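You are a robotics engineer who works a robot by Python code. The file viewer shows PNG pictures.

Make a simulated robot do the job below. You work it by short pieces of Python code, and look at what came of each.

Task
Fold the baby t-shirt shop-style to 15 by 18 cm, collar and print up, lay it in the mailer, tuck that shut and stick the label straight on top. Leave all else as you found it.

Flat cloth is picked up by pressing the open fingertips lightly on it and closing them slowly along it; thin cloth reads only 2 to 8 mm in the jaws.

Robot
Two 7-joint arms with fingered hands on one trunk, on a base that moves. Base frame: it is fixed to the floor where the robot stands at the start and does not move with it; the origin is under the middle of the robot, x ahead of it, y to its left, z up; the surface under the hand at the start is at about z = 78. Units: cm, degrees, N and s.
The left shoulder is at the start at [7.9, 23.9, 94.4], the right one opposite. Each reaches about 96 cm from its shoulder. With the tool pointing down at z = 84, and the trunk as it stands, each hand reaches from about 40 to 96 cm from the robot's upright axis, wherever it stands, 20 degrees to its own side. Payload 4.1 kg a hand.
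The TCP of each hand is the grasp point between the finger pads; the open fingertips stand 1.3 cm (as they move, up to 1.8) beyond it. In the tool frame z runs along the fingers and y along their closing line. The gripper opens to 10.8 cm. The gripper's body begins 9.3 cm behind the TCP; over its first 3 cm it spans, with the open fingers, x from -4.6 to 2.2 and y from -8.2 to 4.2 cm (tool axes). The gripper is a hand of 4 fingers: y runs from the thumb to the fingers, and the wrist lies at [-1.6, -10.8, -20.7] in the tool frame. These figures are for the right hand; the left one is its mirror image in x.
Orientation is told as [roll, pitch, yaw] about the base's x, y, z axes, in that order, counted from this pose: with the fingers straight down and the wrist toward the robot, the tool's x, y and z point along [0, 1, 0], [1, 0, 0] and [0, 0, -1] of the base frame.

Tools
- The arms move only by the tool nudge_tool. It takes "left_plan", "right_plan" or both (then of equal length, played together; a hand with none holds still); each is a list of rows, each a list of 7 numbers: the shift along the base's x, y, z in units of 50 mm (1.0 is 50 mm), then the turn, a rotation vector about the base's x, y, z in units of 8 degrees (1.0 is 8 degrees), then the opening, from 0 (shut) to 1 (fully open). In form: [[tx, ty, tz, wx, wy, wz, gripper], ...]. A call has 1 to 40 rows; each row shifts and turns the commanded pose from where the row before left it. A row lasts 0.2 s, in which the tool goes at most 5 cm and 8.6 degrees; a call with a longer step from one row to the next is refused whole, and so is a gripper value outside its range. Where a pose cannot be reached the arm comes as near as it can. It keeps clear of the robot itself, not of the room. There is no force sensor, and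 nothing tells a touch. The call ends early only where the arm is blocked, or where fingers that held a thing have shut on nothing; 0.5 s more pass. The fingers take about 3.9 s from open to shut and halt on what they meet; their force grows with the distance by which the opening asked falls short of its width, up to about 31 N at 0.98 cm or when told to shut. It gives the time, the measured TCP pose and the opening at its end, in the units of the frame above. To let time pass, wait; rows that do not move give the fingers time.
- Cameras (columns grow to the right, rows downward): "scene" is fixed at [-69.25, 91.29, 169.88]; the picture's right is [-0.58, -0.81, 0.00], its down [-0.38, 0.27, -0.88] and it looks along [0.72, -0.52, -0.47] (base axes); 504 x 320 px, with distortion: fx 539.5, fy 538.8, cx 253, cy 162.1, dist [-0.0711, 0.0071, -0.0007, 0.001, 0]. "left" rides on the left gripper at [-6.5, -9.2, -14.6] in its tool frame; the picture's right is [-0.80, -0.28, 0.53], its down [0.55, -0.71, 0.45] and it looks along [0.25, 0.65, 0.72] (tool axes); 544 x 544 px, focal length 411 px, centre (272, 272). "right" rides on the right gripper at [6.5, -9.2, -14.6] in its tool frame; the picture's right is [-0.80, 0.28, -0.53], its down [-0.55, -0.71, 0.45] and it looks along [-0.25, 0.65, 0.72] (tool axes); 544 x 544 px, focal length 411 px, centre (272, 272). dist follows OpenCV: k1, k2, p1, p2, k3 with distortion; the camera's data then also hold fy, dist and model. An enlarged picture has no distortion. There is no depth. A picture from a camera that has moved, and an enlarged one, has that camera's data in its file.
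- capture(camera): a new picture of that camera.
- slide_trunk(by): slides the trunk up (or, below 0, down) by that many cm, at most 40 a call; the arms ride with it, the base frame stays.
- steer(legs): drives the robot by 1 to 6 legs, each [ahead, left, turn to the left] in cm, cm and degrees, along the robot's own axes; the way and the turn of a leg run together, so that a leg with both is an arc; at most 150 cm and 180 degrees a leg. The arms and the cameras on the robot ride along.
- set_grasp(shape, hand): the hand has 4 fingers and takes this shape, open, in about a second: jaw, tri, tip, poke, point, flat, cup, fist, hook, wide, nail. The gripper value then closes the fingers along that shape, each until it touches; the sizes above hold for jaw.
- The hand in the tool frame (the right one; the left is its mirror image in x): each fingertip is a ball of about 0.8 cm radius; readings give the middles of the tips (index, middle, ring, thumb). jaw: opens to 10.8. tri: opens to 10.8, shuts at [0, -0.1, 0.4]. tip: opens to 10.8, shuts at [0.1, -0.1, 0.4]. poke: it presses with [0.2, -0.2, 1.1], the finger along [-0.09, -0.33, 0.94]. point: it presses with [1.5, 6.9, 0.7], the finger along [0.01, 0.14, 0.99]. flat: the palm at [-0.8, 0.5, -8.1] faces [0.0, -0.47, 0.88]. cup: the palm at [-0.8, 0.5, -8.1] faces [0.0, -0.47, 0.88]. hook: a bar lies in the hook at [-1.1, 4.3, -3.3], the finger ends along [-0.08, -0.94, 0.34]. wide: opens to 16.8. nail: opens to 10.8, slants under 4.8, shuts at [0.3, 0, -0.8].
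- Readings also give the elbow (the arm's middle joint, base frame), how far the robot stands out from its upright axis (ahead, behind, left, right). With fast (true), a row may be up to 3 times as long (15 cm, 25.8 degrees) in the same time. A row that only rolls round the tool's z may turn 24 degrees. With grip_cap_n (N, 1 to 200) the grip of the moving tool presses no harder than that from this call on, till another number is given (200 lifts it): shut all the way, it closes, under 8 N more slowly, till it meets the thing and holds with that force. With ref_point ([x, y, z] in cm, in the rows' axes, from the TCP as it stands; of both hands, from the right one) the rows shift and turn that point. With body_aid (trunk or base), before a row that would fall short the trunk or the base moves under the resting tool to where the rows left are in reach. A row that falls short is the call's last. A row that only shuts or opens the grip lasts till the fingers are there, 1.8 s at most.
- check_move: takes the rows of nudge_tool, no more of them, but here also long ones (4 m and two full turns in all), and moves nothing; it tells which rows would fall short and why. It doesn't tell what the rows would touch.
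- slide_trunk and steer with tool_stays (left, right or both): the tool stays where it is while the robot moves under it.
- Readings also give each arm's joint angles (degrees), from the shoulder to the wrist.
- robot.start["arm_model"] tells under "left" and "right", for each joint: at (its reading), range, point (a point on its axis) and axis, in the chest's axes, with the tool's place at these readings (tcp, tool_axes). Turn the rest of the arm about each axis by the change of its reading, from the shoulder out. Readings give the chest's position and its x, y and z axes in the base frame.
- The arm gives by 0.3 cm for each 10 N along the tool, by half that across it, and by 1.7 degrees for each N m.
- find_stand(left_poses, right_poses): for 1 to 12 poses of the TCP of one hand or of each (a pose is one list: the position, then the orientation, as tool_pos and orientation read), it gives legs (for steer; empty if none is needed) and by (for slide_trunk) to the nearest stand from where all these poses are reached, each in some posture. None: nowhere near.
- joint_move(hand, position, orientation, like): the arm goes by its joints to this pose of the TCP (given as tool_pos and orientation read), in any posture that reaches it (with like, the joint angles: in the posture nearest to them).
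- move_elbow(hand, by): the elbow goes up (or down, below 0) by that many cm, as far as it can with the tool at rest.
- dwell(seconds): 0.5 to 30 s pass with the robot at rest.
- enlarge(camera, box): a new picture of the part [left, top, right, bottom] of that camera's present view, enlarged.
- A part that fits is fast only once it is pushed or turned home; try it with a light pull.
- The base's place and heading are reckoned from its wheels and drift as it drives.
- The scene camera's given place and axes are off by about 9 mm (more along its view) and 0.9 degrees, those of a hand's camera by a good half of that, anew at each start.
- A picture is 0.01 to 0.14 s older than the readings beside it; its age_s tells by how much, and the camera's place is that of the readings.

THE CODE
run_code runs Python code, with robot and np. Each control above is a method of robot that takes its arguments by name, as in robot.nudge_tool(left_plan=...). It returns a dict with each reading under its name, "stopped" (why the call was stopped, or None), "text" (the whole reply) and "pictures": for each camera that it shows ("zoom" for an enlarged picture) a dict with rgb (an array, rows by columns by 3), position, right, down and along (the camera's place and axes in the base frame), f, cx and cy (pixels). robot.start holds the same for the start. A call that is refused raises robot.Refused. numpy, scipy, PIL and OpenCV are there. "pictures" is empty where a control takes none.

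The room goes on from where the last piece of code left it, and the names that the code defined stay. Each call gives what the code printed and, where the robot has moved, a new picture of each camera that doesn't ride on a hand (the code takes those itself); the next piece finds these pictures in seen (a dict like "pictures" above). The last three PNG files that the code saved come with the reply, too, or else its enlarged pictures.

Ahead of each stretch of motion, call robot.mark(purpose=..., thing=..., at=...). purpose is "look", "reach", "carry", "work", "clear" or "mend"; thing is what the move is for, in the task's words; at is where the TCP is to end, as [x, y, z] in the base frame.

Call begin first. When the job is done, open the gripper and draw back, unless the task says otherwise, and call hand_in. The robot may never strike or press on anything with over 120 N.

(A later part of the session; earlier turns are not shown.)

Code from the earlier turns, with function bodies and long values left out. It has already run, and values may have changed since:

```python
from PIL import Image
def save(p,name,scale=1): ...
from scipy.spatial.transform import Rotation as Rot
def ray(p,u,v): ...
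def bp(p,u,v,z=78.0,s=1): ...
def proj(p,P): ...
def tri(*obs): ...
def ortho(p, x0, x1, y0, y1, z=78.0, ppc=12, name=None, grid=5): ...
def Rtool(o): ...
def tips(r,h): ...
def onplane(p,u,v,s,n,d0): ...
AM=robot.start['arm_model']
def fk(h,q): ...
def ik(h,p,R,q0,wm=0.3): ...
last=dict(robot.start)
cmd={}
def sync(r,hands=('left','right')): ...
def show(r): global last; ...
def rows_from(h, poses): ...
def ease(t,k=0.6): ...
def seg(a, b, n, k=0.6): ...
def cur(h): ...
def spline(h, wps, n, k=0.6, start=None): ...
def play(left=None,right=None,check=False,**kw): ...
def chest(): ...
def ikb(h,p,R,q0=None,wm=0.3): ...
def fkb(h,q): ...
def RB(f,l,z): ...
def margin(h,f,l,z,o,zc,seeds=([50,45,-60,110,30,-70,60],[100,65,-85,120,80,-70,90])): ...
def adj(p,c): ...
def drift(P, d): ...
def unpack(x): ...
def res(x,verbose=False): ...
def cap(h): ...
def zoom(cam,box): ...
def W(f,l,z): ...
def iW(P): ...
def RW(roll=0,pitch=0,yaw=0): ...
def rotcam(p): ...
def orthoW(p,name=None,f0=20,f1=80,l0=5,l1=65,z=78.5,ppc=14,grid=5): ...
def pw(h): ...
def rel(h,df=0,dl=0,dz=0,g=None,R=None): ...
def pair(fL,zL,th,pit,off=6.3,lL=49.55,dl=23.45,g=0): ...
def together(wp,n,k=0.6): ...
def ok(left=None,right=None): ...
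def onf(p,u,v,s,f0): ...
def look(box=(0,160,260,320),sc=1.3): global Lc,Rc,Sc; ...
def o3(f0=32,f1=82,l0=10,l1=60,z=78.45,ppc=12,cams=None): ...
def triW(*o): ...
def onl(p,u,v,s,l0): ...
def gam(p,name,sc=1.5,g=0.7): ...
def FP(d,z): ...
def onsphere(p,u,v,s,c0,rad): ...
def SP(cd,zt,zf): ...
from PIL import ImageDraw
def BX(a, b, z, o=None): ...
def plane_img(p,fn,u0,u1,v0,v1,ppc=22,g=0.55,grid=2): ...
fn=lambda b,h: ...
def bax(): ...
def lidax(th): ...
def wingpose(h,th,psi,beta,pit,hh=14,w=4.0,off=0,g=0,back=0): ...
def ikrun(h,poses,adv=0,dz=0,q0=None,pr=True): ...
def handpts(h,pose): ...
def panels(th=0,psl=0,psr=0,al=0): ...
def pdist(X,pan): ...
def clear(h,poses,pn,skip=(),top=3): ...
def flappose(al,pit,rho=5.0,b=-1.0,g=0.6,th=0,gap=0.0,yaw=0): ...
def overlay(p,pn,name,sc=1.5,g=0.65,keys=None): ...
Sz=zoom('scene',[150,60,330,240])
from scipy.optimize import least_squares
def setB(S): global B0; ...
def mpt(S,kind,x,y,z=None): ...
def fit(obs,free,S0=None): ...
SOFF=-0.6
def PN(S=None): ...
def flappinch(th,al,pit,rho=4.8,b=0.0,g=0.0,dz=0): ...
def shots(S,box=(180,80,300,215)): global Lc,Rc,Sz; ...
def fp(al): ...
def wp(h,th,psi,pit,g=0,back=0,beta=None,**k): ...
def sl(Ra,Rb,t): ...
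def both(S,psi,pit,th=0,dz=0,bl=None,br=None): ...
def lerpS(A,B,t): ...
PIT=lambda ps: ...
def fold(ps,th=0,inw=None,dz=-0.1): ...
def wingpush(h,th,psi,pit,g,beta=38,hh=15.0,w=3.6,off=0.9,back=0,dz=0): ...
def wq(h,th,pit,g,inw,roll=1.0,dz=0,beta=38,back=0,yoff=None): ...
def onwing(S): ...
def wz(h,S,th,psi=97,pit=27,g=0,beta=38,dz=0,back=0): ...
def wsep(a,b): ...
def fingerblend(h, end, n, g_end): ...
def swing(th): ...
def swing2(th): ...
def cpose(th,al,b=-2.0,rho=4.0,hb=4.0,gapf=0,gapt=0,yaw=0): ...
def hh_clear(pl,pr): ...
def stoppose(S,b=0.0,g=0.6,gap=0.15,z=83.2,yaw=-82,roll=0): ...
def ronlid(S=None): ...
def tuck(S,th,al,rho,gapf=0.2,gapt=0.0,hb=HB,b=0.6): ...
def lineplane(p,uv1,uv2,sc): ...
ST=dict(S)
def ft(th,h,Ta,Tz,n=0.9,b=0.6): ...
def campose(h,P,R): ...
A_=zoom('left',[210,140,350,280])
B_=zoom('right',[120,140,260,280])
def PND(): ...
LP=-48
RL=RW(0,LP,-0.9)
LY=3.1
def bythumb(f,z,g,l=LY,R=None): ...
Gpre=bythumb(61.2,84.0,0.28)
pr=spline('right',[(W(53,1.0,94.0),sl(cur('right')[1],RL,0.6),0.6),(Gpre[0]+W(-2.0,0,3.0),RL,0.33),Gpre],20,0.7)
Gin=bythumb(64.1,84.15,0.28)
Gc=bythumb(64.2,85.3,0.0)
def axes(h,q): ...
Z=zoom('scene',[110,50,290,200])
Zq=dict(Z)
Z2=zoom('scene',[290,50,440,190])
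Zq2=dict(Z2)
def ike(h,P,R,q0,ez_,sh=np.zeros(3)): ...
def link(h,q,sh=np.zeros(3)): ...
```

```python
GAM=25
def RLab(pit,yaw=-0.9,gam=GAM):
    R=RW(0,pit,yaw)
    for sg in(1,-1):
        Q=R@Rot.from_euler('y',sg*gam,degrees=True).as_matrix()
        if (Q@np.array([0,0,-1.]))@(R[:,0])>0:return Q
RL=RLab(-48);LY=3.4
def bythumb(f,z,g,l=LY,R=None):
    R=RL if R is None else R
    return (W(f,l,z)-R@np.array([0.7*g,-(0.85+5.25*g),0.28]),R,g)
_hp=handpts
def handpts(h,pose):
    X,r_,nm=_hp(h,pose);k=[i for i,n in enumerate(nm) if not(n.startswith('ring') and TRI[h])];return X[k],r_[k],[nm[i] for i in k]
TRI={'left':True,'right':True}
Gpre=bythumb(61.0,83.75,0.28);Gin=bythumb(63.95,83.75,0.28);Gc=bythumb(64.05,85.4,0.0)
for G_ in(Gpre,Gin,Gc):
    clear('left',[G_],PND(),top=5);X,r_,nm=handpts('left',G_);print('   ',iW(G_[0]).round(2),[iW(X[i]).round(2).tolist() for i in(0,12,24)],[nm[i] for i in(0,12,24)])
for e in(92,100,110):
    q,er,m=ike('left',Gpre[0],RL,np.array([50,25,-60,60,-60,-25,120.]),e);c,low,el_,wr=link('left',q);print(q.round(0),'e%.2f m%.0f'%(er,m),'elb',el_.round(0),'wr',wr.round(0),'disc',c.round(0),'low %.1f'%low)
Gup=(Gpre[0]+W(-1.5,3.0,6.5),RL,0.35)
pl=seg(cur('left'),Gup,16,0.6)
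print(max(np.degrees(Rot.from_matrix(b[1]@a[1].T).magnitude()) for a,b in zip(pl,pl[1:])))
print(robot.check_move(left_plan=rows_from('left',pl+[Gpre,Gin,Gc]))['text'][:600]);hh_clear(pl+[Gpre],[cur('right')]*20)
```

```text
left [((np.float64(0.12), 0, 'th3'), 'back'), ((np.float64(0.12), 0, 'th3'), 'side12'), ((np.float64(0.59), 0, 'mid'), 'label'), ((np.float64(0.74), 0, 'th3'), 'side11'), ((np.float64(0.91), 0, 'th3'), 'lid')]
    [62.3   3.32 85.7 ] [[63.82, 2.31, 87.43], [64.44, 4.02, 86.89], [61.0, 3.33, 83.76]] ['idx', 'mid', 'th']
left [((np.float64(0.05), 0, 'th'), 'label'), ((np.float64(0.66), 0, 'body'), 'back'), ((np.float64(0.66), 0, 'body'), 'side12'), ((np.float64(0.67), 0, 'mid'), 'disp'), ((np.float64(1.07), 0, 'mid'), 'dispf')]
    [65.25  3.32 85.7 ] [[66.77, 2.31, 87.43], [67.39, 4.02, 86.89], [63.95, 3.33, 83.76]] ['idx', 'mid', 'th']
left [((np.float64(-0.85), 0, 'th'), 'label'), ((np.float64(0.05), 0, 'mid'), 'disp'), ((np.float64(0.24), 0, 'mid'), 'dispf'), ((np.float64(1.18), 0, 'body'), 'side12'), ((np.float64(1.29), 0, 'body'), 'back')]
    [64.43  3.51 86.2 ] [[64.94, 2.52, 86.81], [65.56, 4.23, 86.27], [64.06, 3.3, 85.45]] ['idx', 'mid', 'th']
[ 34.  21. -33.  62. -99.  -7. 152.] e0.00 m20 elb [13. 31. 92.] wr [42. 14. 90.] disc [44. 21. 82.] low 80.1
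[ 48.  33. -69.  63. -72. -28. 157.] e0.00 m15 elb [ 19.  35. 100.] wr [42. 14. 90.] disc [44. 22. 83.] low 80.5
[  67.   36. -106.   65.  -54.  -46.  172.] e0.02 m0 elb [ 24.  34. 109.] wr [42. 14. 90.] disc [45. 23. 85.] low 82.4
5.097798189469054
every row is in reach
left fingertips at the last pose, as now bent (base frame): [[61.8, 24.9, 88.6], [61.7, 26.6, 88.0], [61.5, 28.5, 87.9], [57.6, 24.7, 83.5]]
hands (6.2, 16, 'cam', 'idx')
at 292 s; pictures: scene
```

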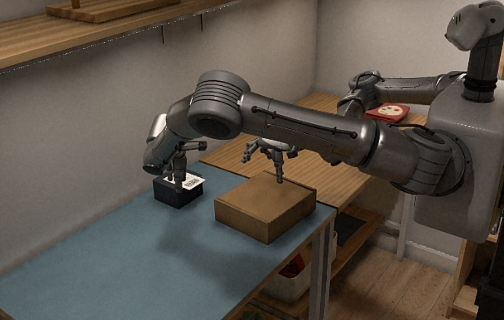

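```python
RL=RW(0,-46,-19);LY=3.5
Gpre=bythumb(61.7,83.7,0.28,l=5.6);Gin=bythumb(63.75,83.7,0.28);Gc=bythumb(63.85,85.35,0.0)
for G_ in(Gpre,Gin,Gc):
    clear('left',[G_],PND(),top=5);X,r_,nm=handpts('left',G_);print('   ',iW(G_[0]).round(2),[iW(X[i]).round(2).tolist() for i in(0,12,24)])
for e in(92,100,110):
    q,er,m=ike('left',Gin[0],RL,np.array([50,25,-60,60,-60,-25,120.]),e);c,low,el_,wr=link('left',q);print(q.round(0),'e%.2f m%.0f'%(er,m),'elb',el_.round(0),'wr',wr.round(0),'disc',c.round(0),'low %.1f'%low)
Gup=(Gpre[0]+W(-1.0,2.5,6.0),RL,0.3)
pl=seg(cur('left'),Gup,18,0.6)
for i in range(18):pl[i]=(pl[i][0],pl[i][1],max(0.28,1-0.052*(i+1)))
print(max(np.degrees(Rot.from_matrix(b[1]@a[1].T).magnitude()) for a,b in zip(pl,pl[1:])))
print(robot.check_move(left_plan=rows_from('left',pl+[Gpre,Gin,Gc]))['text'][:100]);hh_clear(pl+[Gpre,Gin],[cur('right')]*20)
clear('left',pl+seg(Gup,Gpre,6)+seg(Gpre,Gin,5),PND(),top=5)
```

```text
left [((np.float64(0.65), 0, 'idx'), 'label'), ((np.float64(0.76), 0, 'mid'), 'disp'), ((np.float64(1.07), 0, 'mid'), 'dispf'), ((np.float64(1.17), 0, 'cam'), 'lid'), ((np.float64(1.55), 0, 'cam'), 'wingL')]
    [62.97  4.96 85.56] [[64.47, 3.49, 86.95], [65.09, 5.28, 86.95], [61.7, 5.53, 83.69]]
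left [((np.float64(0.07), 0, 'th'), 'label'), ((np.float64(0.73), 0, 'idx'), 'disp'), ((np.float64(0.76), 0, 'idx'), 'dispf'), ((np.float64(1.17), 0, 'cam'), 'lid'), ((np.float64(1.33), 0, 'body'), 'back')]
    [65.02  2.76 85.56] [[66.52, 1.29, 86.95], [67.14, 3.08, 86.95], [63.75, 3.33, 83.69]]
left [((np.float64(-0.91), 0, 'th'), 'label'), ((np.float64(0.24), 0, 'mid'), 'disp'), ((np.float64(0.52), 0, 'mid'), 'dispf'), ((np.float64(1.76), 0, 'cam'), 'lid'), ((np.float64(1.92), 0, 'body'), 'side12')]
    [64.22  3.27 86.16] [[64.72, 2.15, 86.45], [65.34, 3.94, 86.45], [63.86, 3.29, 85.37]]
[ 37.  15. -35.  60. -53. -11.  88.] e0.00 m38 elb [15. 27. 92.] wr [44. 12. 92.] disc [43. 12. 82.] low 81.3
[ 50.  29. -67.  60. -58. -24. 126.] e0.00 m46 elb [ 20.  33. 100.] wr [44. 12. 92.] disc [45. 18. 84.] low 81.8
[  69.   33. -105.   62.  -46.  -40.  150.] e0.00 m22 elb [ 25.  32. 110.] wr [44. 12. 92.] disc [47. 20. 87.] low 84.1
3.8856506096139043
every row is in reach
left fingertips at the last pose, as now bent (base frame): [[61.8, 24.0, 88.2
hands (5.0, 19, 'cam', 'idx')
left [((np.float64(0.07), 28, 'th'), 'label'), ((np.float64(0.73), 27, 'idx'), 'dispf'), ((np.float64(0.73), 28, 'idx'), 'disp'), ((np.float64(1.17), 28, 'cam'), 'lid'), ((np.float64(1.33), 26, 'body'), 'side12')]
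at 292 s; pictures: scene
```

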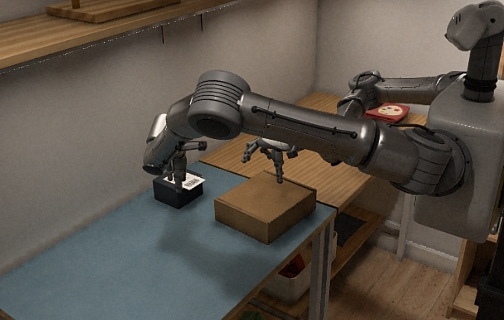

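```python
Rw=(W(45,-19,96),RW(0,-5,50),0.1)
print(proj(campose('right',*Rw[:2]),[W(63.2,3,85.3),W(74.4,3,85.3),W(48,-0.5,85.4),W(48,-8.5,85.4),W(37,-0.5,87),W(37,-8,87)]).round(0))
robot.mark(purpose='reach',thing='label',at=[float(x) for x in Gin[0]])
r=robot.set_grasp(shape='tri',hand='left');show(r);cmd['left']['g']=1.0
pl=seg(cur('left'),Gup,18,0.6);pr=seg(cur('right'),Rw,18,0.6)
for i in range(18):
    pl[i]=(pl[i][0],pl[i][1],max(0.28,1-0.052*(i+1)));pr[i]=(pr[i][0],pr[i][1],max(0.1,1-0.052*(i+1)))
clear('left',pl,PND(),top=3);clear('right',pr,PND(),top=2);print(ok(pl,pr))
r=play(pl,pr);pw('left');pw('right')
c,low,el_,wr=link('left',np.array(r['left_joint angles']));print('disc',c.round(1),low,el_.round(0),wr.round(1))
Lc=cap('left');Rc=cap('right');gam(Lc,'l.png');gam(Rc,'r.png');gam(zoom('scene',[140,110,330,250]),'z.png',1.8)
```

```text
[[278. 180.]
 [343. 192.]
 [155. 188.]
 [179. 271.]
 [ -1. 150.]
 [ 10. 250.]]
t 292.7 stopped None base [-16.51, -9.12, 19.8]
  left [45.31, 36.49, 95.98] [0.0, -0.3, -28.2] w 10.49 q [102.6, 55.4, -135.1, 80.6, -1.5, 21.3, 109.2] elb [6.7, 44.8, 133.8]
  right [40.26, 12.36, 94.94] [0.0, -17.9, 17.9] w 10.57 q [70.5, 33.2, -85.6, 121.5, 16.3, -97.9, 105.6] elb [36.99, -26.1, 112.1]
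left [((np.float64(4.09), 17, 'th'), 'label'), ((np.float64(5.52), 17, 'th'), 'disp'), ((np.float64(6.12), 17, 'th'), 'dispf')]
right [((np.float64(6.73), 0, 'th'), 'lid'), ((np.float64(7.68), 0, 'th'), 'flap')]
True
t 297.5 stopped None base [-16.51, -9.12, 19.8]
  left [55.81, 28.01, 91.58] [0.1, -45.8, 1.1] w 3.08 q [51.3, 42.5, -71.3, 80.8, -40.4, -31.6, 114.3] elb [3.8, 44.2, 104.3]
  right [48.91, -2.54, 95.92] [-0.1, -5.3, 69.7] w 1.21 q [85.7, 69.0, -100.2, 118.1, 62.3, -24.4, 35.2] elb [33.8, -45.0, 128.0]
left W [62.    7.45 91.58] cmd [61.97  7.46 91.56] w 3.08 tips [[-0.92, 2.31, 0.36], [0.92, 2.26, 0.37], [2.63, -0.61, -5.93], [0.15, -2.34, 0.26]]
   tipsW [[63.47, 5.98, 92.98], [64.04, 7.73, 92.94], [58.41, 11.43, 95.28], [60.68, 8.05, 89.72]]
right W [ 45.16 -18.96  95.92] cmd [ 45. -19.  96.] w 1.21 tips [[0.86, 1.31, 0.37], [-0.9, 1.36, 0.38], [-2.67, -0.86, -5.95], [-0.06, -1.41, 0.23]]
   tipsW [[45.36, -17.38, 95.67], [46.74, -18.48, 95.67], [46.29, -21.75, 101.77], [44.31, -20.05, 95.56]]
disc [41.3 20.6 89. ] 87.61974155683264 [ 19.  40. 104.] [41.1 16.1 98.5]
at 298 s; pictures: scene, l.png, r.png, z.png
```

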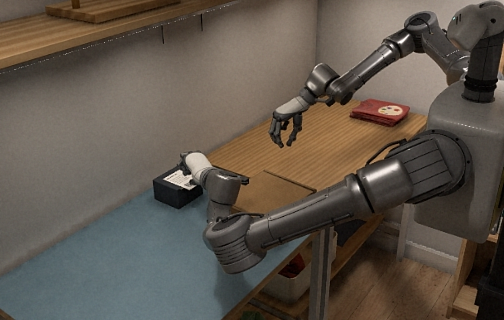

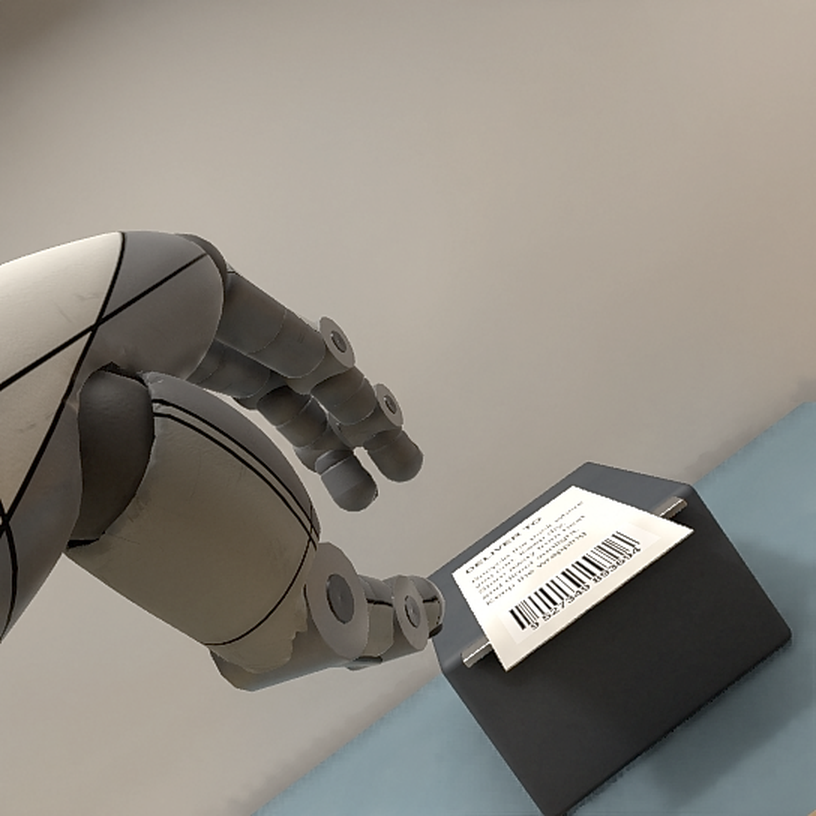

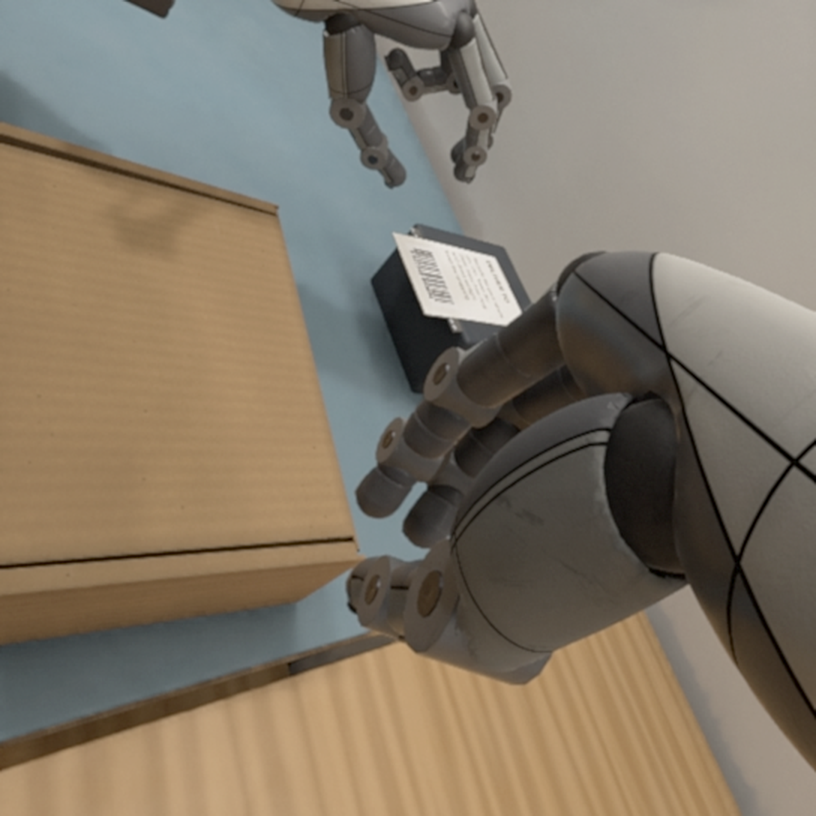

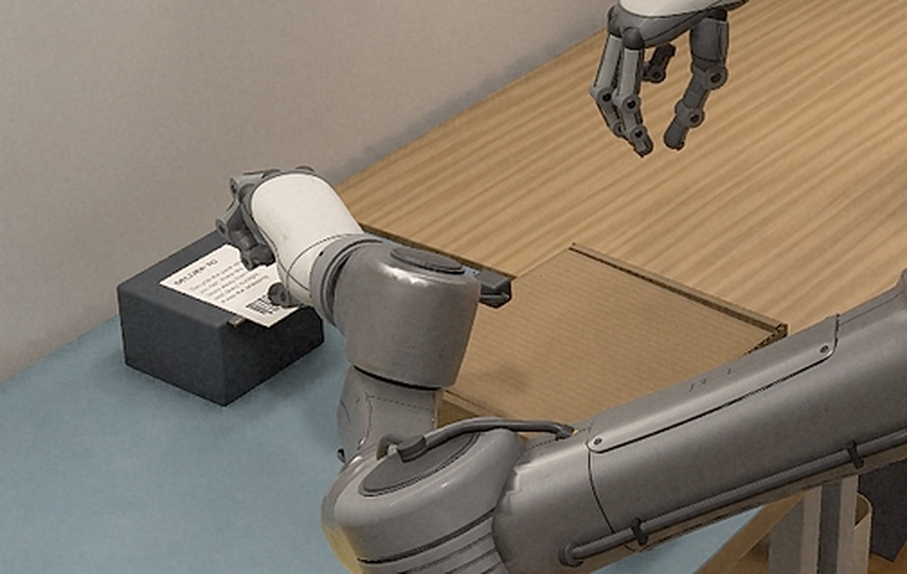

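```python
print('FL',triW((Lc,505,670,1.5),(Rc,393,233,1.5)),'FR',triW((Lc,692,530,1.5),(Rc,424,314,1.5)))
pl=spline('left',[(Gpre[0]+W(-0.1,0.8,1.8),RL,0.28),(Gpre[0]+W(0.2,-0.3,0.1),RL,0.28),Gin],12,0.8)
clear('left',pl,PND(),top=4)
r=play(pl);pw('left')
c,low,el_,wr=link('left',np.array(r['left_joint angles']));print('disc',c.round(1),low,el_.round(0),wr.round(1))
def lshots(lb=(200,240,480,520),rb=(200,60,380,240),sb=(140,140,270,240)):
    global Lz,Rz,Sz
    Lz=zoom('left',list(lb));Rz=zoom('right',list(rb));Sz=zoom('scene',list(sb));gam(Lz,'l.png',1.5,.8);gam(Rz,'r.png',1.5,.8);gam(Sz,'z.png',1.8)
lshots()
```

```text
FL (array([63.15,  7.18, 85.39]), [0.08, 0.08]) FR (array([62.89, -0.47, 85.41]), [0.11, 0.11])
left [((np.float64(0.07), 11, 'th'), 'label'), ((np.float64(0.73), 10, 'idx'), 'dispf'), ((np.float64(0.73), 11, 'idx'), 'disp'), ((np.float64(1.17), 11, 'cam'), 'lid')]
t 300.5 stopped None base [-16.51, -9.12, 19.8]
  left [60.24, 24.63, 85.62] [0.1, -45.8, 1.1] w 3.08 q [49.1, 29.3, -65.8, 62.0, -55.6, -25.0, 122.4] elb [7.1, 37.6, 99.6]
  right [48.9, -2.57, 95.92] [-0.1, -5.3, 69.7] w 1.21 q [85.6, 69.0, -100.2, 118.1, 62.3, -24.4, 35.3] elb [33.8, -45.0, 128.0]
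left W [65.02  2.77 85.62] cmd [65.02  2.76 85.56] w 3.08 tips [[-0.92, 2.31, 0.36], [0.92, 2.26, 0.37], [2.63, -0.61, -5.93], [0.15, -2.34, 0.26]]
   tipsW [[66.5, 1.3, 87.02], [67.06, 3.05, 86.98], [61.43, 6.75, 89.32], [63.7, 3.37, 83.76]]
disc [44.9 17.1 83.8] 81.97091285374471 [ 20.  33. 100.] [44.1 11.3 92.6]
at 300 s; pictures: scene, l.png, r.png, z.png
```

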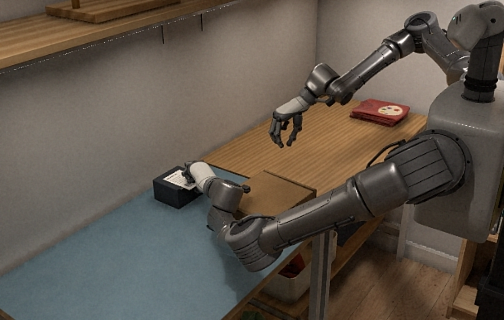

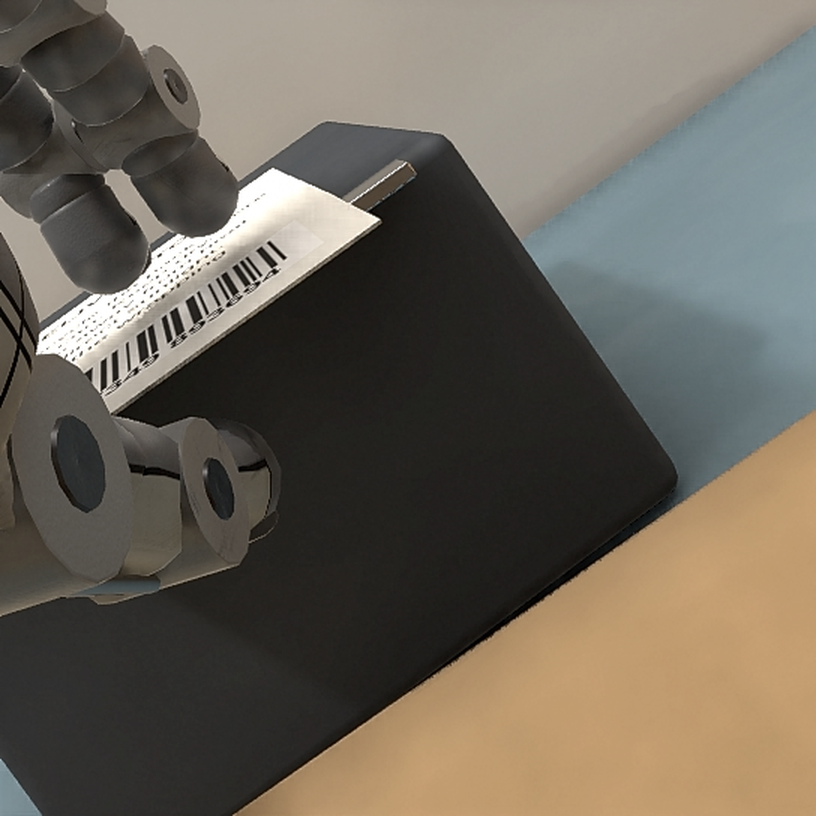

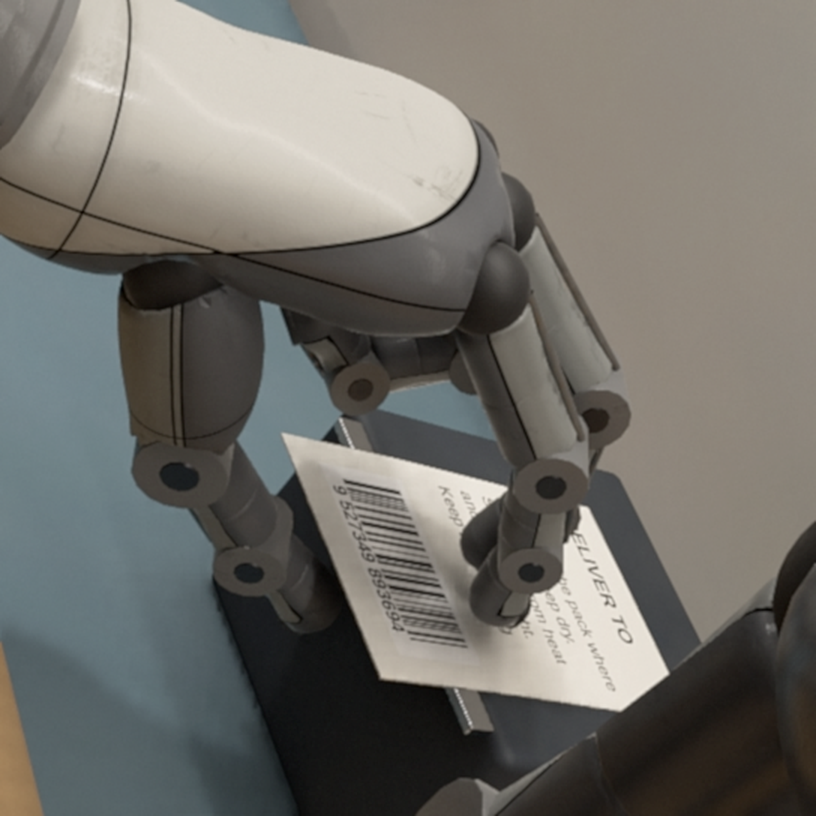

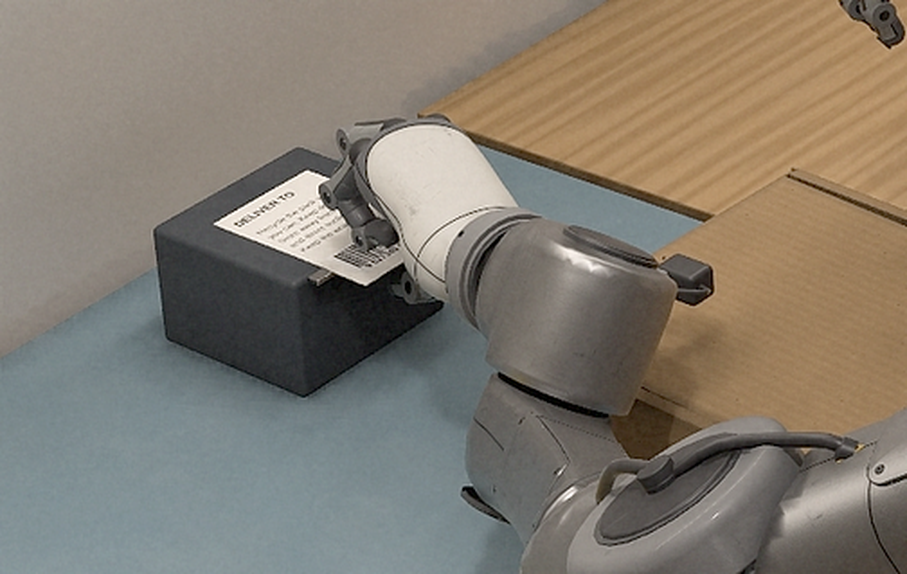

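```python
pl=seg(Gin,Gc,6,0.4)+[Gc]*3
r=play(pl,grip_cap_n=8);pw('left')
lshots()
```

```text
t 302.8 stopped None base [-16.51, -9.12, 19.8]
  left [59.37, 24.95, 86.46] [0.0, -46.1, 1.3] w 0.23 q [49.1, 31.3, -67.0, 65.5, -52.8, -26.8, 120.8] elb [6.5, 38.7, 100.1]
  right [48.89, -2.56, 95.93] [-0.1, -5.3, 69.7] w 1.21 q [85.6, 69.0, -100.2, 118.1, 62.3, -24.4, 35.2] elb [33.8, -45.0, 128.0]
left W [64.31  3.36 86.46] cmd [64.22  3.27 86.16] w 0.23 tips [[-0.92, 0.94, 0.47], [0.87, 0.75, 0.37], [2.74, -0.79, -6.26], [-0.16, -0.78, 0.17]]
   tipsW [[64.96, 2.18, 86.81], [65.33, 3.94, 86.74], [60.38, 7.57, 90.23], [63.86, 3.35, 85.78]]
at 303 s; pictures: scene, l.png, r.png, z.png
```

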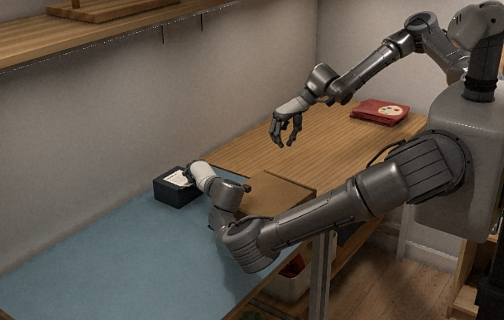

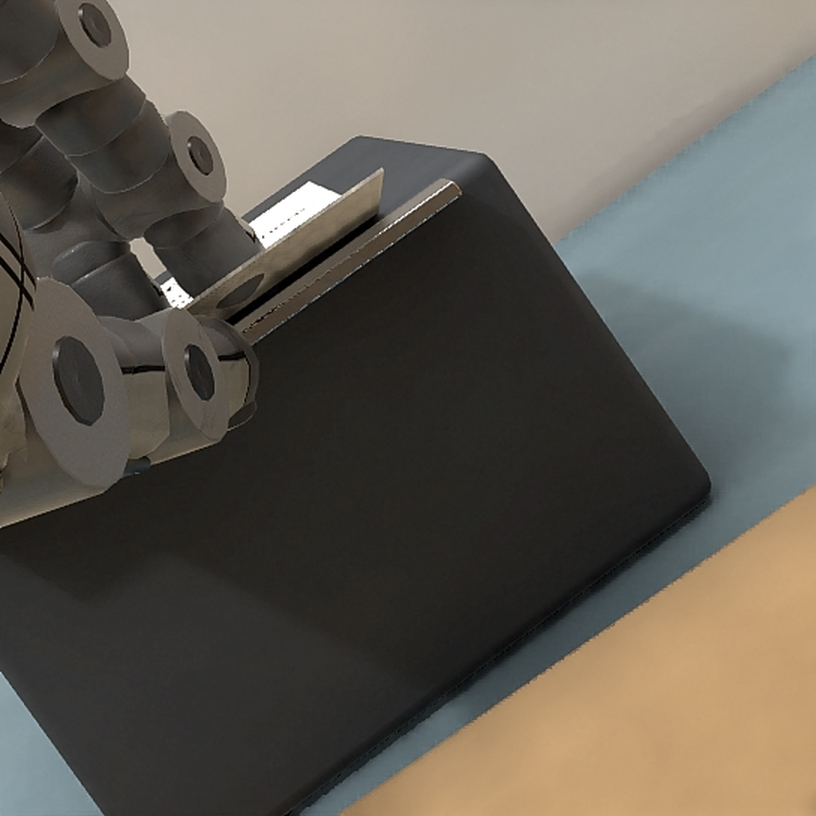

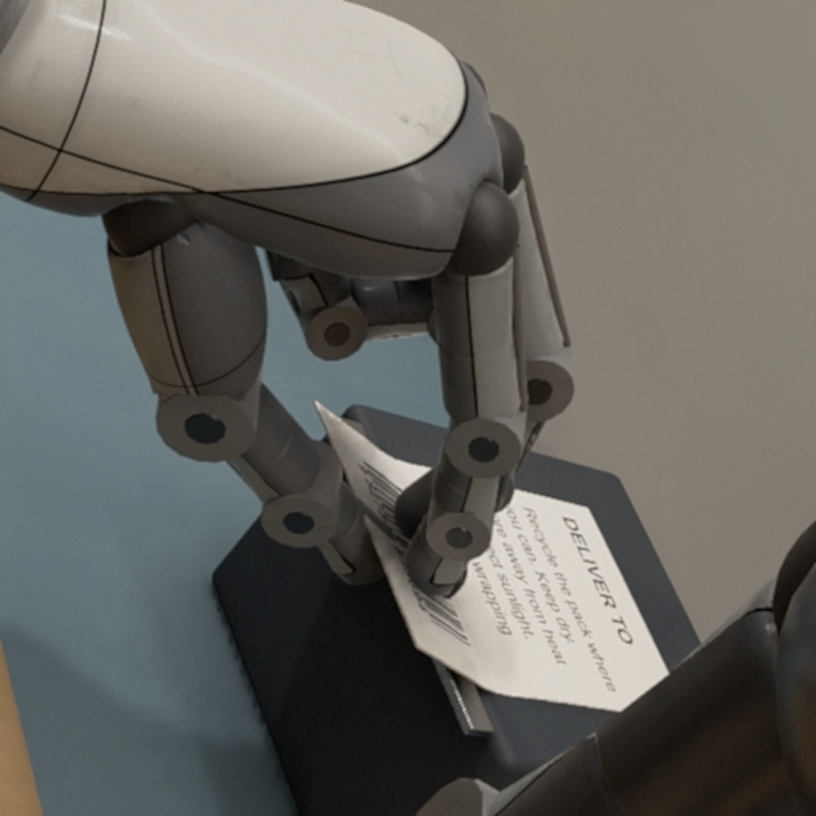

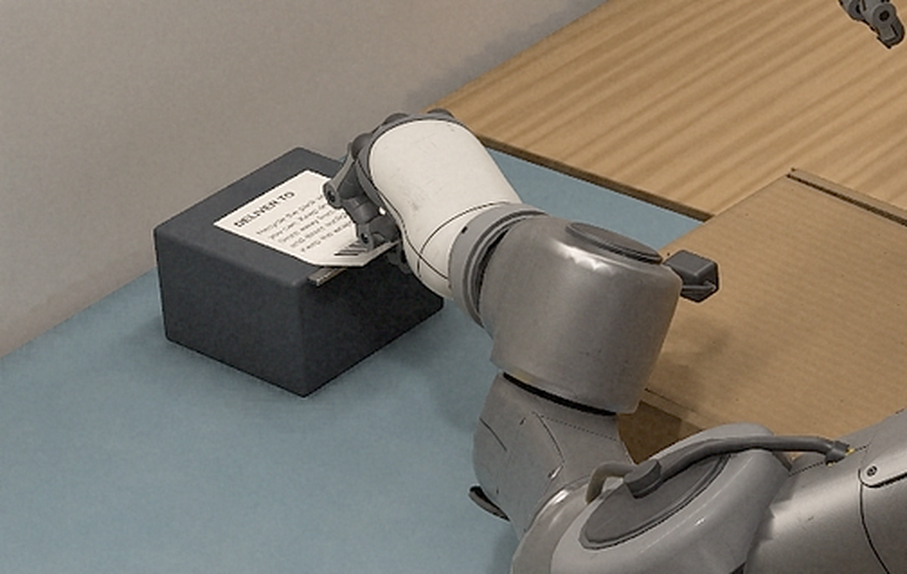

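```python
P,R,_=cur('left')
pl=seg(cur('left'),(P+W(1.3,0,3.4),R,0),7,0.4)
robot.mark(purpose='work',thing='label: peel it off the dispenser',at=[float(x) for x in P+W(3.2,0,8)])
r=play(pl);pw('left')
lshots(rb=(200,40,380,220))
```

```text
t 304.7 stopped None base [-16.51, -9.12, 19.8]
  left [60.49, 25.21, 89.6] [0.1, -45.8, 1.1] w 0.0 q [52.6, 33.0, -69.0, 67.9, -44.8, -27.6, 116.2] elb [7.5, 39.5, 102.2]
  right [48.9, -2.58, 95.93] [-0.1, -5.3, 69.7] w 1.21 q [85.7, 69.0, -100.2, 118.2, 62.3, -24.4, 35.3] elb [33.8, -45.1, 128.0]
left W [65.45  3.23 89.6 ] cmd [65.52  3.27 89.56] w 0.0 tips [[-0.95, 0.62, 0.39], [0.96, 0.67, 0.34], [2.66, -0.5, -7.06], [-0.1, -0.68, 0.27]]
   tipsW [[65.82, 2.1, 89.77], [66.43, 3.91, 89.84], [61.17, 7.47, 94.17], [65.16, 3.22, 88.92]]
at 305 s; pictures: scene, l.png, r.png, z.png
```

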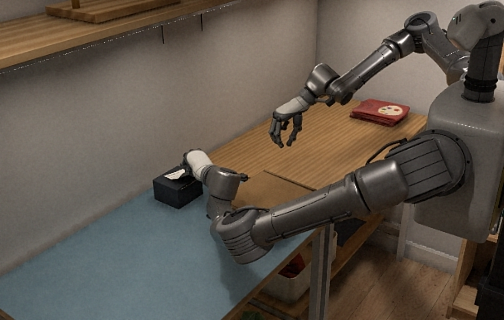

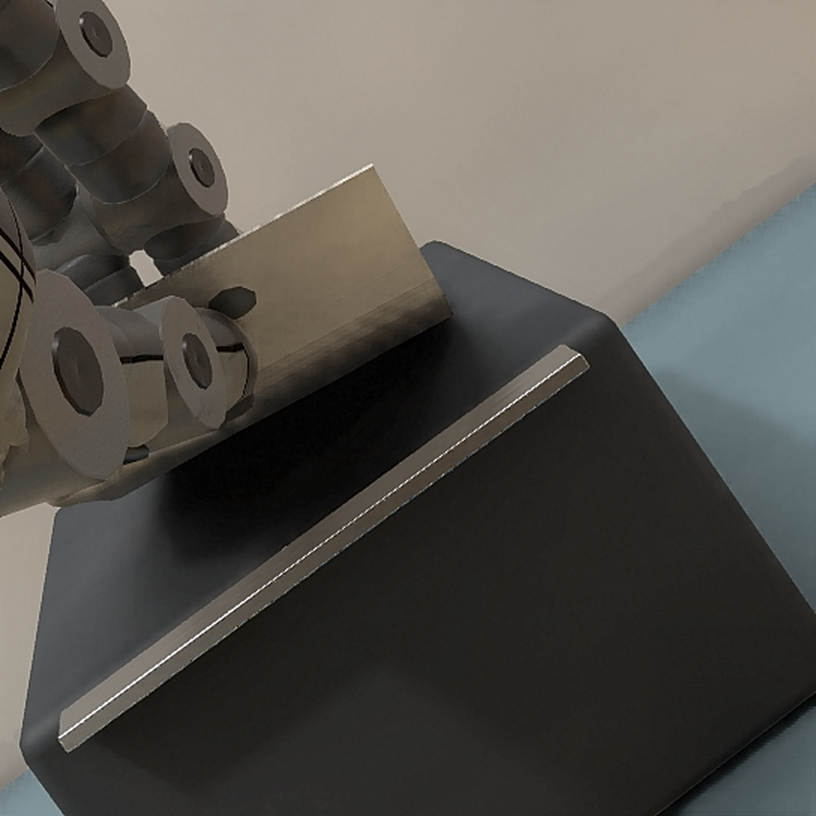

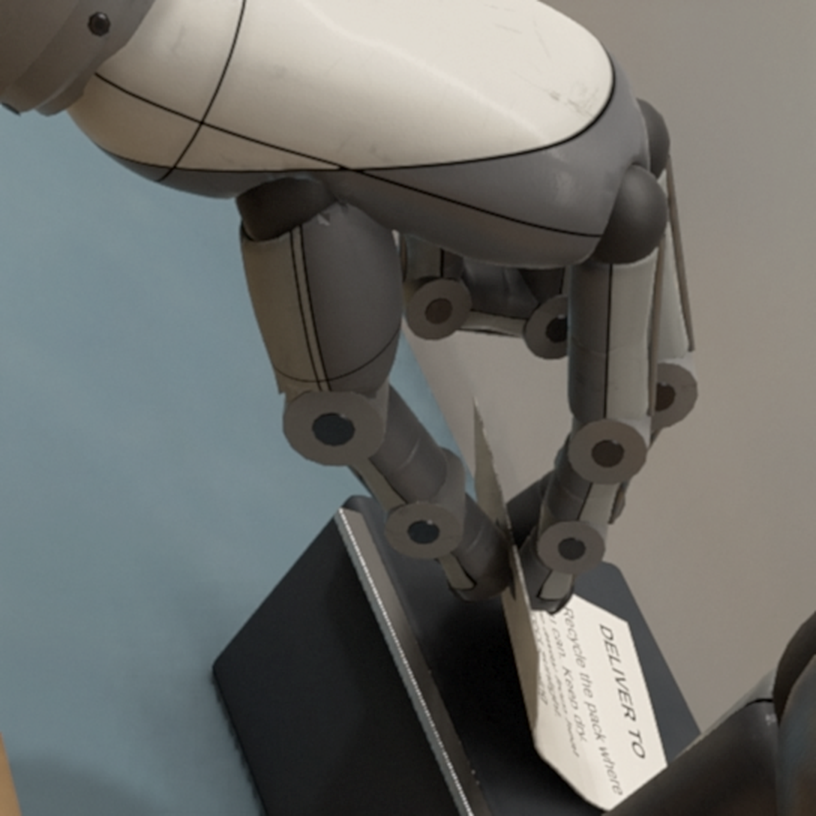

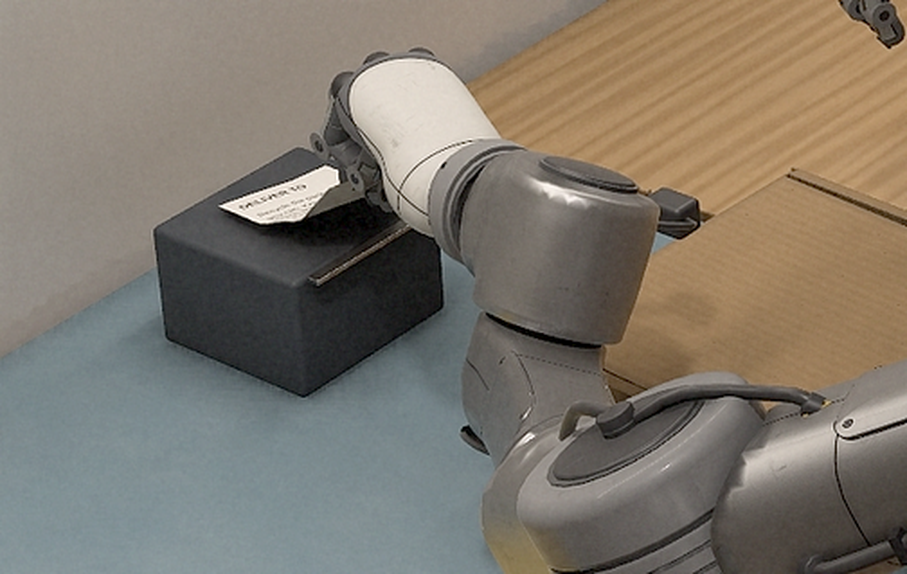

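```python
P,R,_=cur('left')
pl=seg(cur('left'),(P+W(0.6,0,7.2),R,0),9,0.6)
robot.mark(purpose='carry',thing='label',at=[float(x) for x in W(37.5,-4.3,87.5)])
r=play(pl);pw('left')
lshots(lb=(200,200,480,480),rb=(220,0,420,200),sb=(140,120,270,220))
```

```text
t 307.0 stopped None base [-16.51, -9.12, 19.8]
  left [61.1, 25.47, 96.79] [0.1, -45.8, 1.1] w 0.0 q [59.6, 38.1, -73.1, 76.5, -29.4, -31.9, 107.8] elb [8.6, 41.8, 107.3]
  right [48.91, -2.58, 95.92] [-0.1, -5.3, 69.7] w 1.21 q [85.7, 69.0, -100.2, 118.2, 62.3, -24.4, 35.2] elb [33.8, -45.1, 128.0]
left W [66.12  3.27 96.79] cmd [66.12  3.27 96.76] w 0.0 tips [[-0.95, 0.62, 0.39], [1.0, 0.53, 0.37], [2.66, -0.5, -7.06], [-0.1, -0.68, 0.27]]
   tipsW [[66.49, 2.14, 96.96], [67.04, 4.01, 96.91], [61.84, 7.51, 101.36], [65.82, 3.26, 96.11]]
at 307 s; pictures: scene, l.png, r.png, z.png
```

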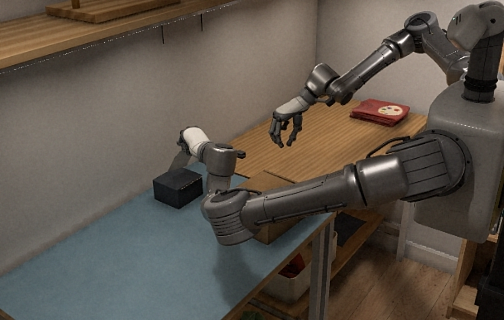

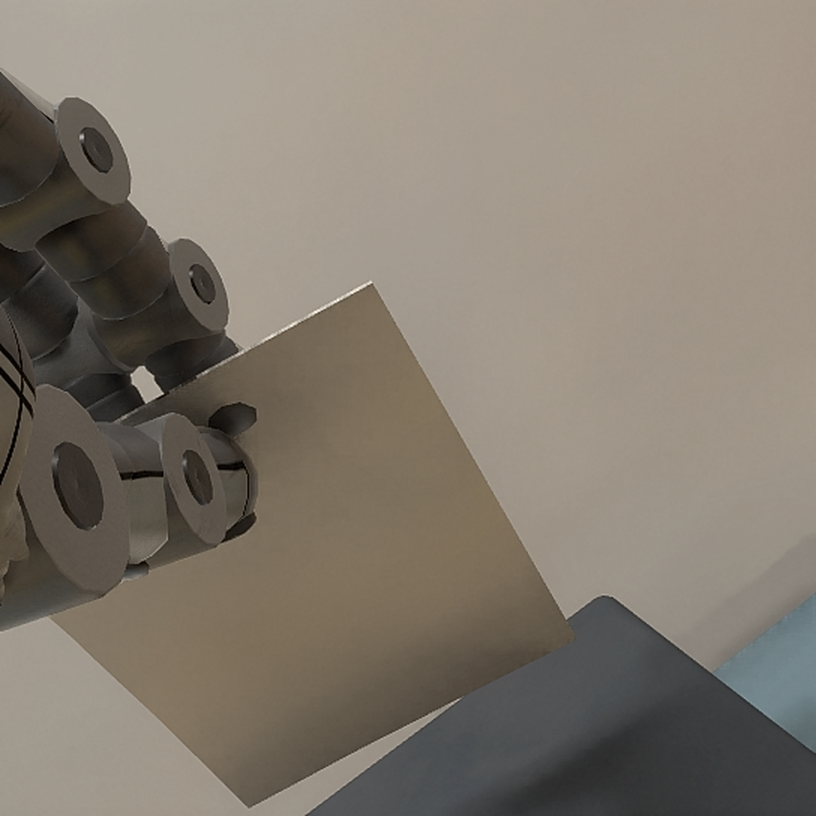

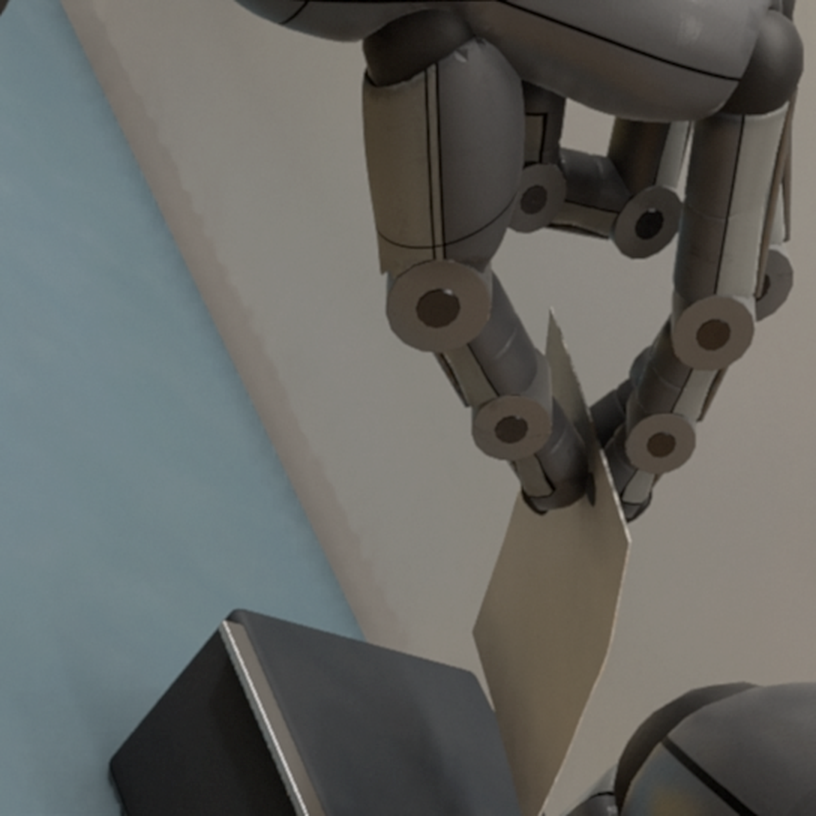

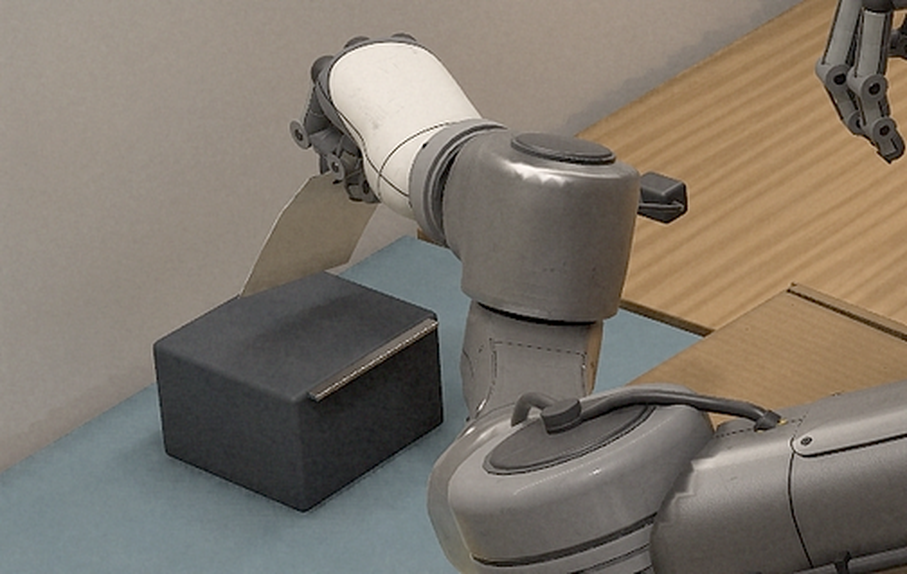

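```python
Sq=dict(Sz);Sq['position']=Sz['position']-W(0,SOFF,0)
FRp=triW((Lz,372,283,1.5),(Rz,630,543,1.5));BLp=triW((Lz,248,806,1.5),(Rz,473,632,1.5));BL2=triW((Lz,248,806,1.5),(Sq,240,296,1.8));BRp=triW((Lz,575,640,1.5),(Sq,345,268,1.8))
print('FR',FRp,'BL',BLp,BL2,'BR',BRp)
# near edge: plane from the left picture cut with the ray of the right picture
o1,n=lineplane(Lz,(372,283),(118,420),1.5);o,d=ray(Rz,(552+.5)/1.5-.5,(309+.5)/1.5-.5);FLp=iW(o+d*((o1-o)@n)/(d@n));print('FL',FLp.round(2))
u=FLp-FRp[0];print('near edge',u.round(2),np.linalg.norm(u));v=BLp[0]-BRp[0];print('far edge',v.round(2),np.linalg.norm(v))
o,d=ray(Lz,(575+.5)/1.5-.5,(640+.5)/1.5-.5);BLb=W(*BLp[0]);t=np.linspace(10,40,3001);X=o+t[:,None]*d;e=np.abs(np.linalg.norm(X-BLb,axis=1)-7.62);idx=[i for i in range(1,3000) if e[i]<e[i-1] and e[i]<e[i+1]];print([iW(X[i]).round(2) for i in idx],[(iW(BLb-X[i])).round(2) for i in idx])
Rc=cap('right');Rb=zoom('right',[0,60,330,460]);gam(Rb,'r.png',1.5,.8)
Sb=zoom('scene',[205,160,325,250]);gam(Sb,'z.png',1.8)
```

```text
FR (array([64.91, -0.45, 97.15]), [0.06, 0.06]) BL (array([72.78,  6.83, 88.39]), [0.08, 0.08]) (array([72.03,  6.7 , 88.85]), [0.02, 0.02]) BR (array([71.01, -0.59, 87.81]), [0.12, 0.12])
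FL [65.46  6.3  98.03]
near edge [0.55 6.75 0.88] 6.832137124277542
far edge [1.77 7.42 0.58] 7.650209147467798
[array([71.49, -0.67, 87.69])] [array([1.29, 7.5 , 0.7 ])]
at 307 s; pictures: r.png, z.png
```

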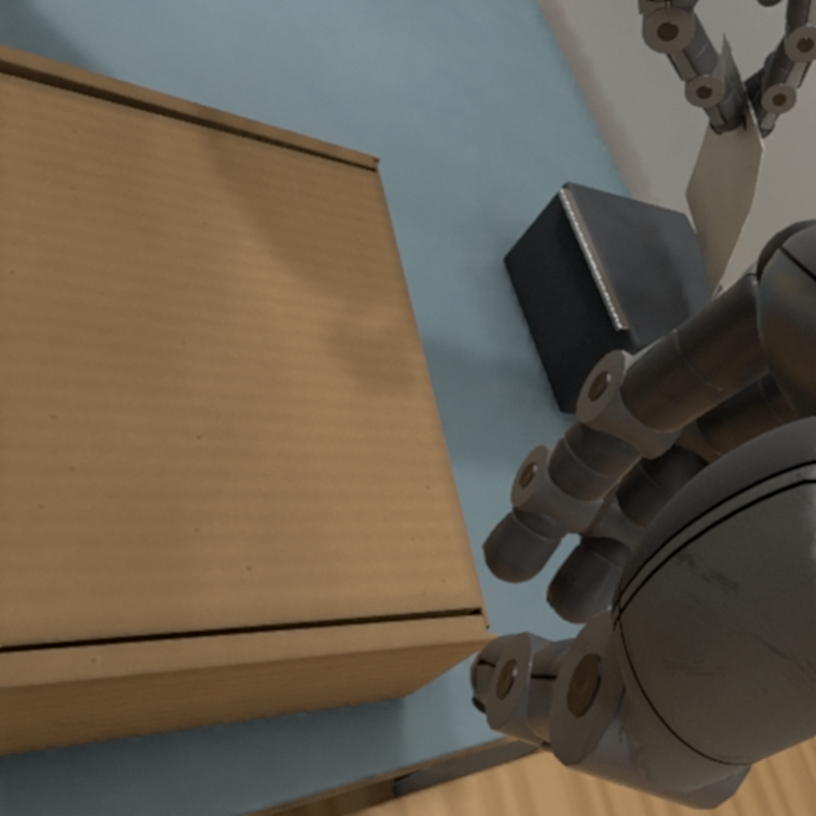

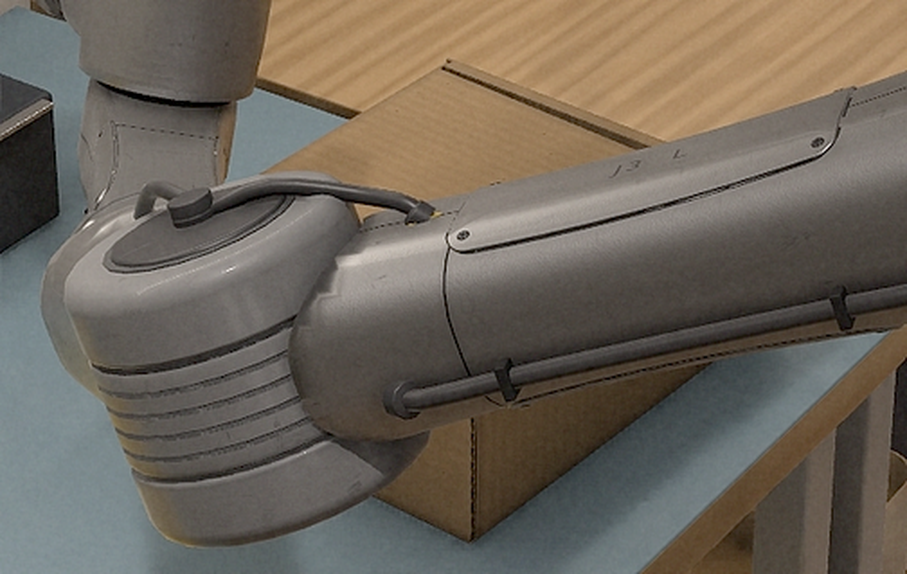

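```python
def bz(p,u,v,s,z):
    o,d=ray(p,(u+.5)/s-.5,(v+.5)/s-.5);return iW(o+d*(z-o[2])/d[2])
bl=bz(Rb,378,158,1.5,85.35);br=bz(Rb,488,628,1.5,85.35);l0=bz(Rb,0,43,1.5,85.35);r0=bz(Rb,0,685,1.5,85.35);r1=bz(Rb,488,642,1.5,85.35)
print(bl.round(2),br.round(2),l0.round(2),r0.round(2),r1.round(2))
ang=lambda a,b:np.degrees(np.arctan2(b[1]-a[1],b[0]-a[0]))
print('back',ang(br,bl)-90,'left',ang(l0,bl),'right',ang(r0,r1))
ST.update(f=52.33,l=-5.05,yaw=-4.2);setB(ST);ea,eb,ez=bax()
print(iW(BX(0.15,11.9,85.3)).round(2),iW(BX(0.15,-11.9,85.3)).round(2))
P,R,_=cur('left');Pm=np.array(last['left_tool_pos']);Rm=Rtool(last['left_orientation'])
wax=W(1.15,7.5,0.8);wax/=np.linalg.norm(wax);wt=Rm.T@wax
far=(W(*BLp[0])+W(71.49,-0.67,87.69))/2;fart=Rm.T@(far-Pm);print('width axis in tool',wt.round(3),'far edge in tool',fart.round(2))
def align(R0,wt):
    a=R0@wt;k=np.cross(a,eb);return Rot.from_rotvec(k/np.linalg.norm(k)*np.arcsin(np.linalg.norm(k))).as_matrix()@R0
R1=align(Rm,wt);R1=Rot.from_rotvec(eb*np.radians(-12)).as_matrix()@R1
print('tool z',iW(R1[:,2]).round(2),'pitch',np.degrees(np.arccos(-R1[2,2])).round(1))
Ph=BX(-4.4,0,87.3)-R1@fart;print(iW(Ph).round(1))
pl=spline('left',[((P+Ph)/2+1.5*ez,sl(R,R1,.5),0),(Ph,R1,0)],14,0.8)
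print(ok(pl));hh_clear(pl,[cur('right')]*20)
for po in(pl[7],pl[-1]):
    q,er,m=ike('left',po[0],po[1],np.array(last['left_joint angles']),103);c,low,el_,wr=link('left',q);print(q.round(0),'e%.2f m%.0f'%(er,m),'elb',el_.round(0),'wr',wr.round(0),'disc',c.round(0),'low %.1f'%low)
```

```text
[53.34  7.03 85.35] [ 51.32 -16.39  85.35] [38.11  8.38 85.35] [ 36.61 -15.54  85.35] [ 51.14 -16.89  85.35]
back -4.923644832838988 left -5.074591874133624 right -5.286661817571688
[53.35  6.81 85.3 ] [ 51.61 -16.93  85.3 ]
width axis in tool [ 0.98 -0.04 -0.2 ] far edge in tool [ 1.73 -2.26 10.23]
tool z [ 0.82 -0.26 -0.52] pitch 59.0
[40.3 -4.  94.6]
True
hands (10.6, 10, 'idx', 'idx2')
[ 51.  40. -77. 104. -40. -60. 107.] e0.00 m40 elb [ 19.  39. 103.] wr [ 29.   7. 100.] disc [30. 10. 90.] low 89.5
[ 54.  36. -96. 112. -48. -84. 114.] e0.00 m31 elb [ 20.  36. 103.] wr [18.  4. 96.] disc [20.  7. 86.] low 85.0
at 307 s; pictures: scene
```

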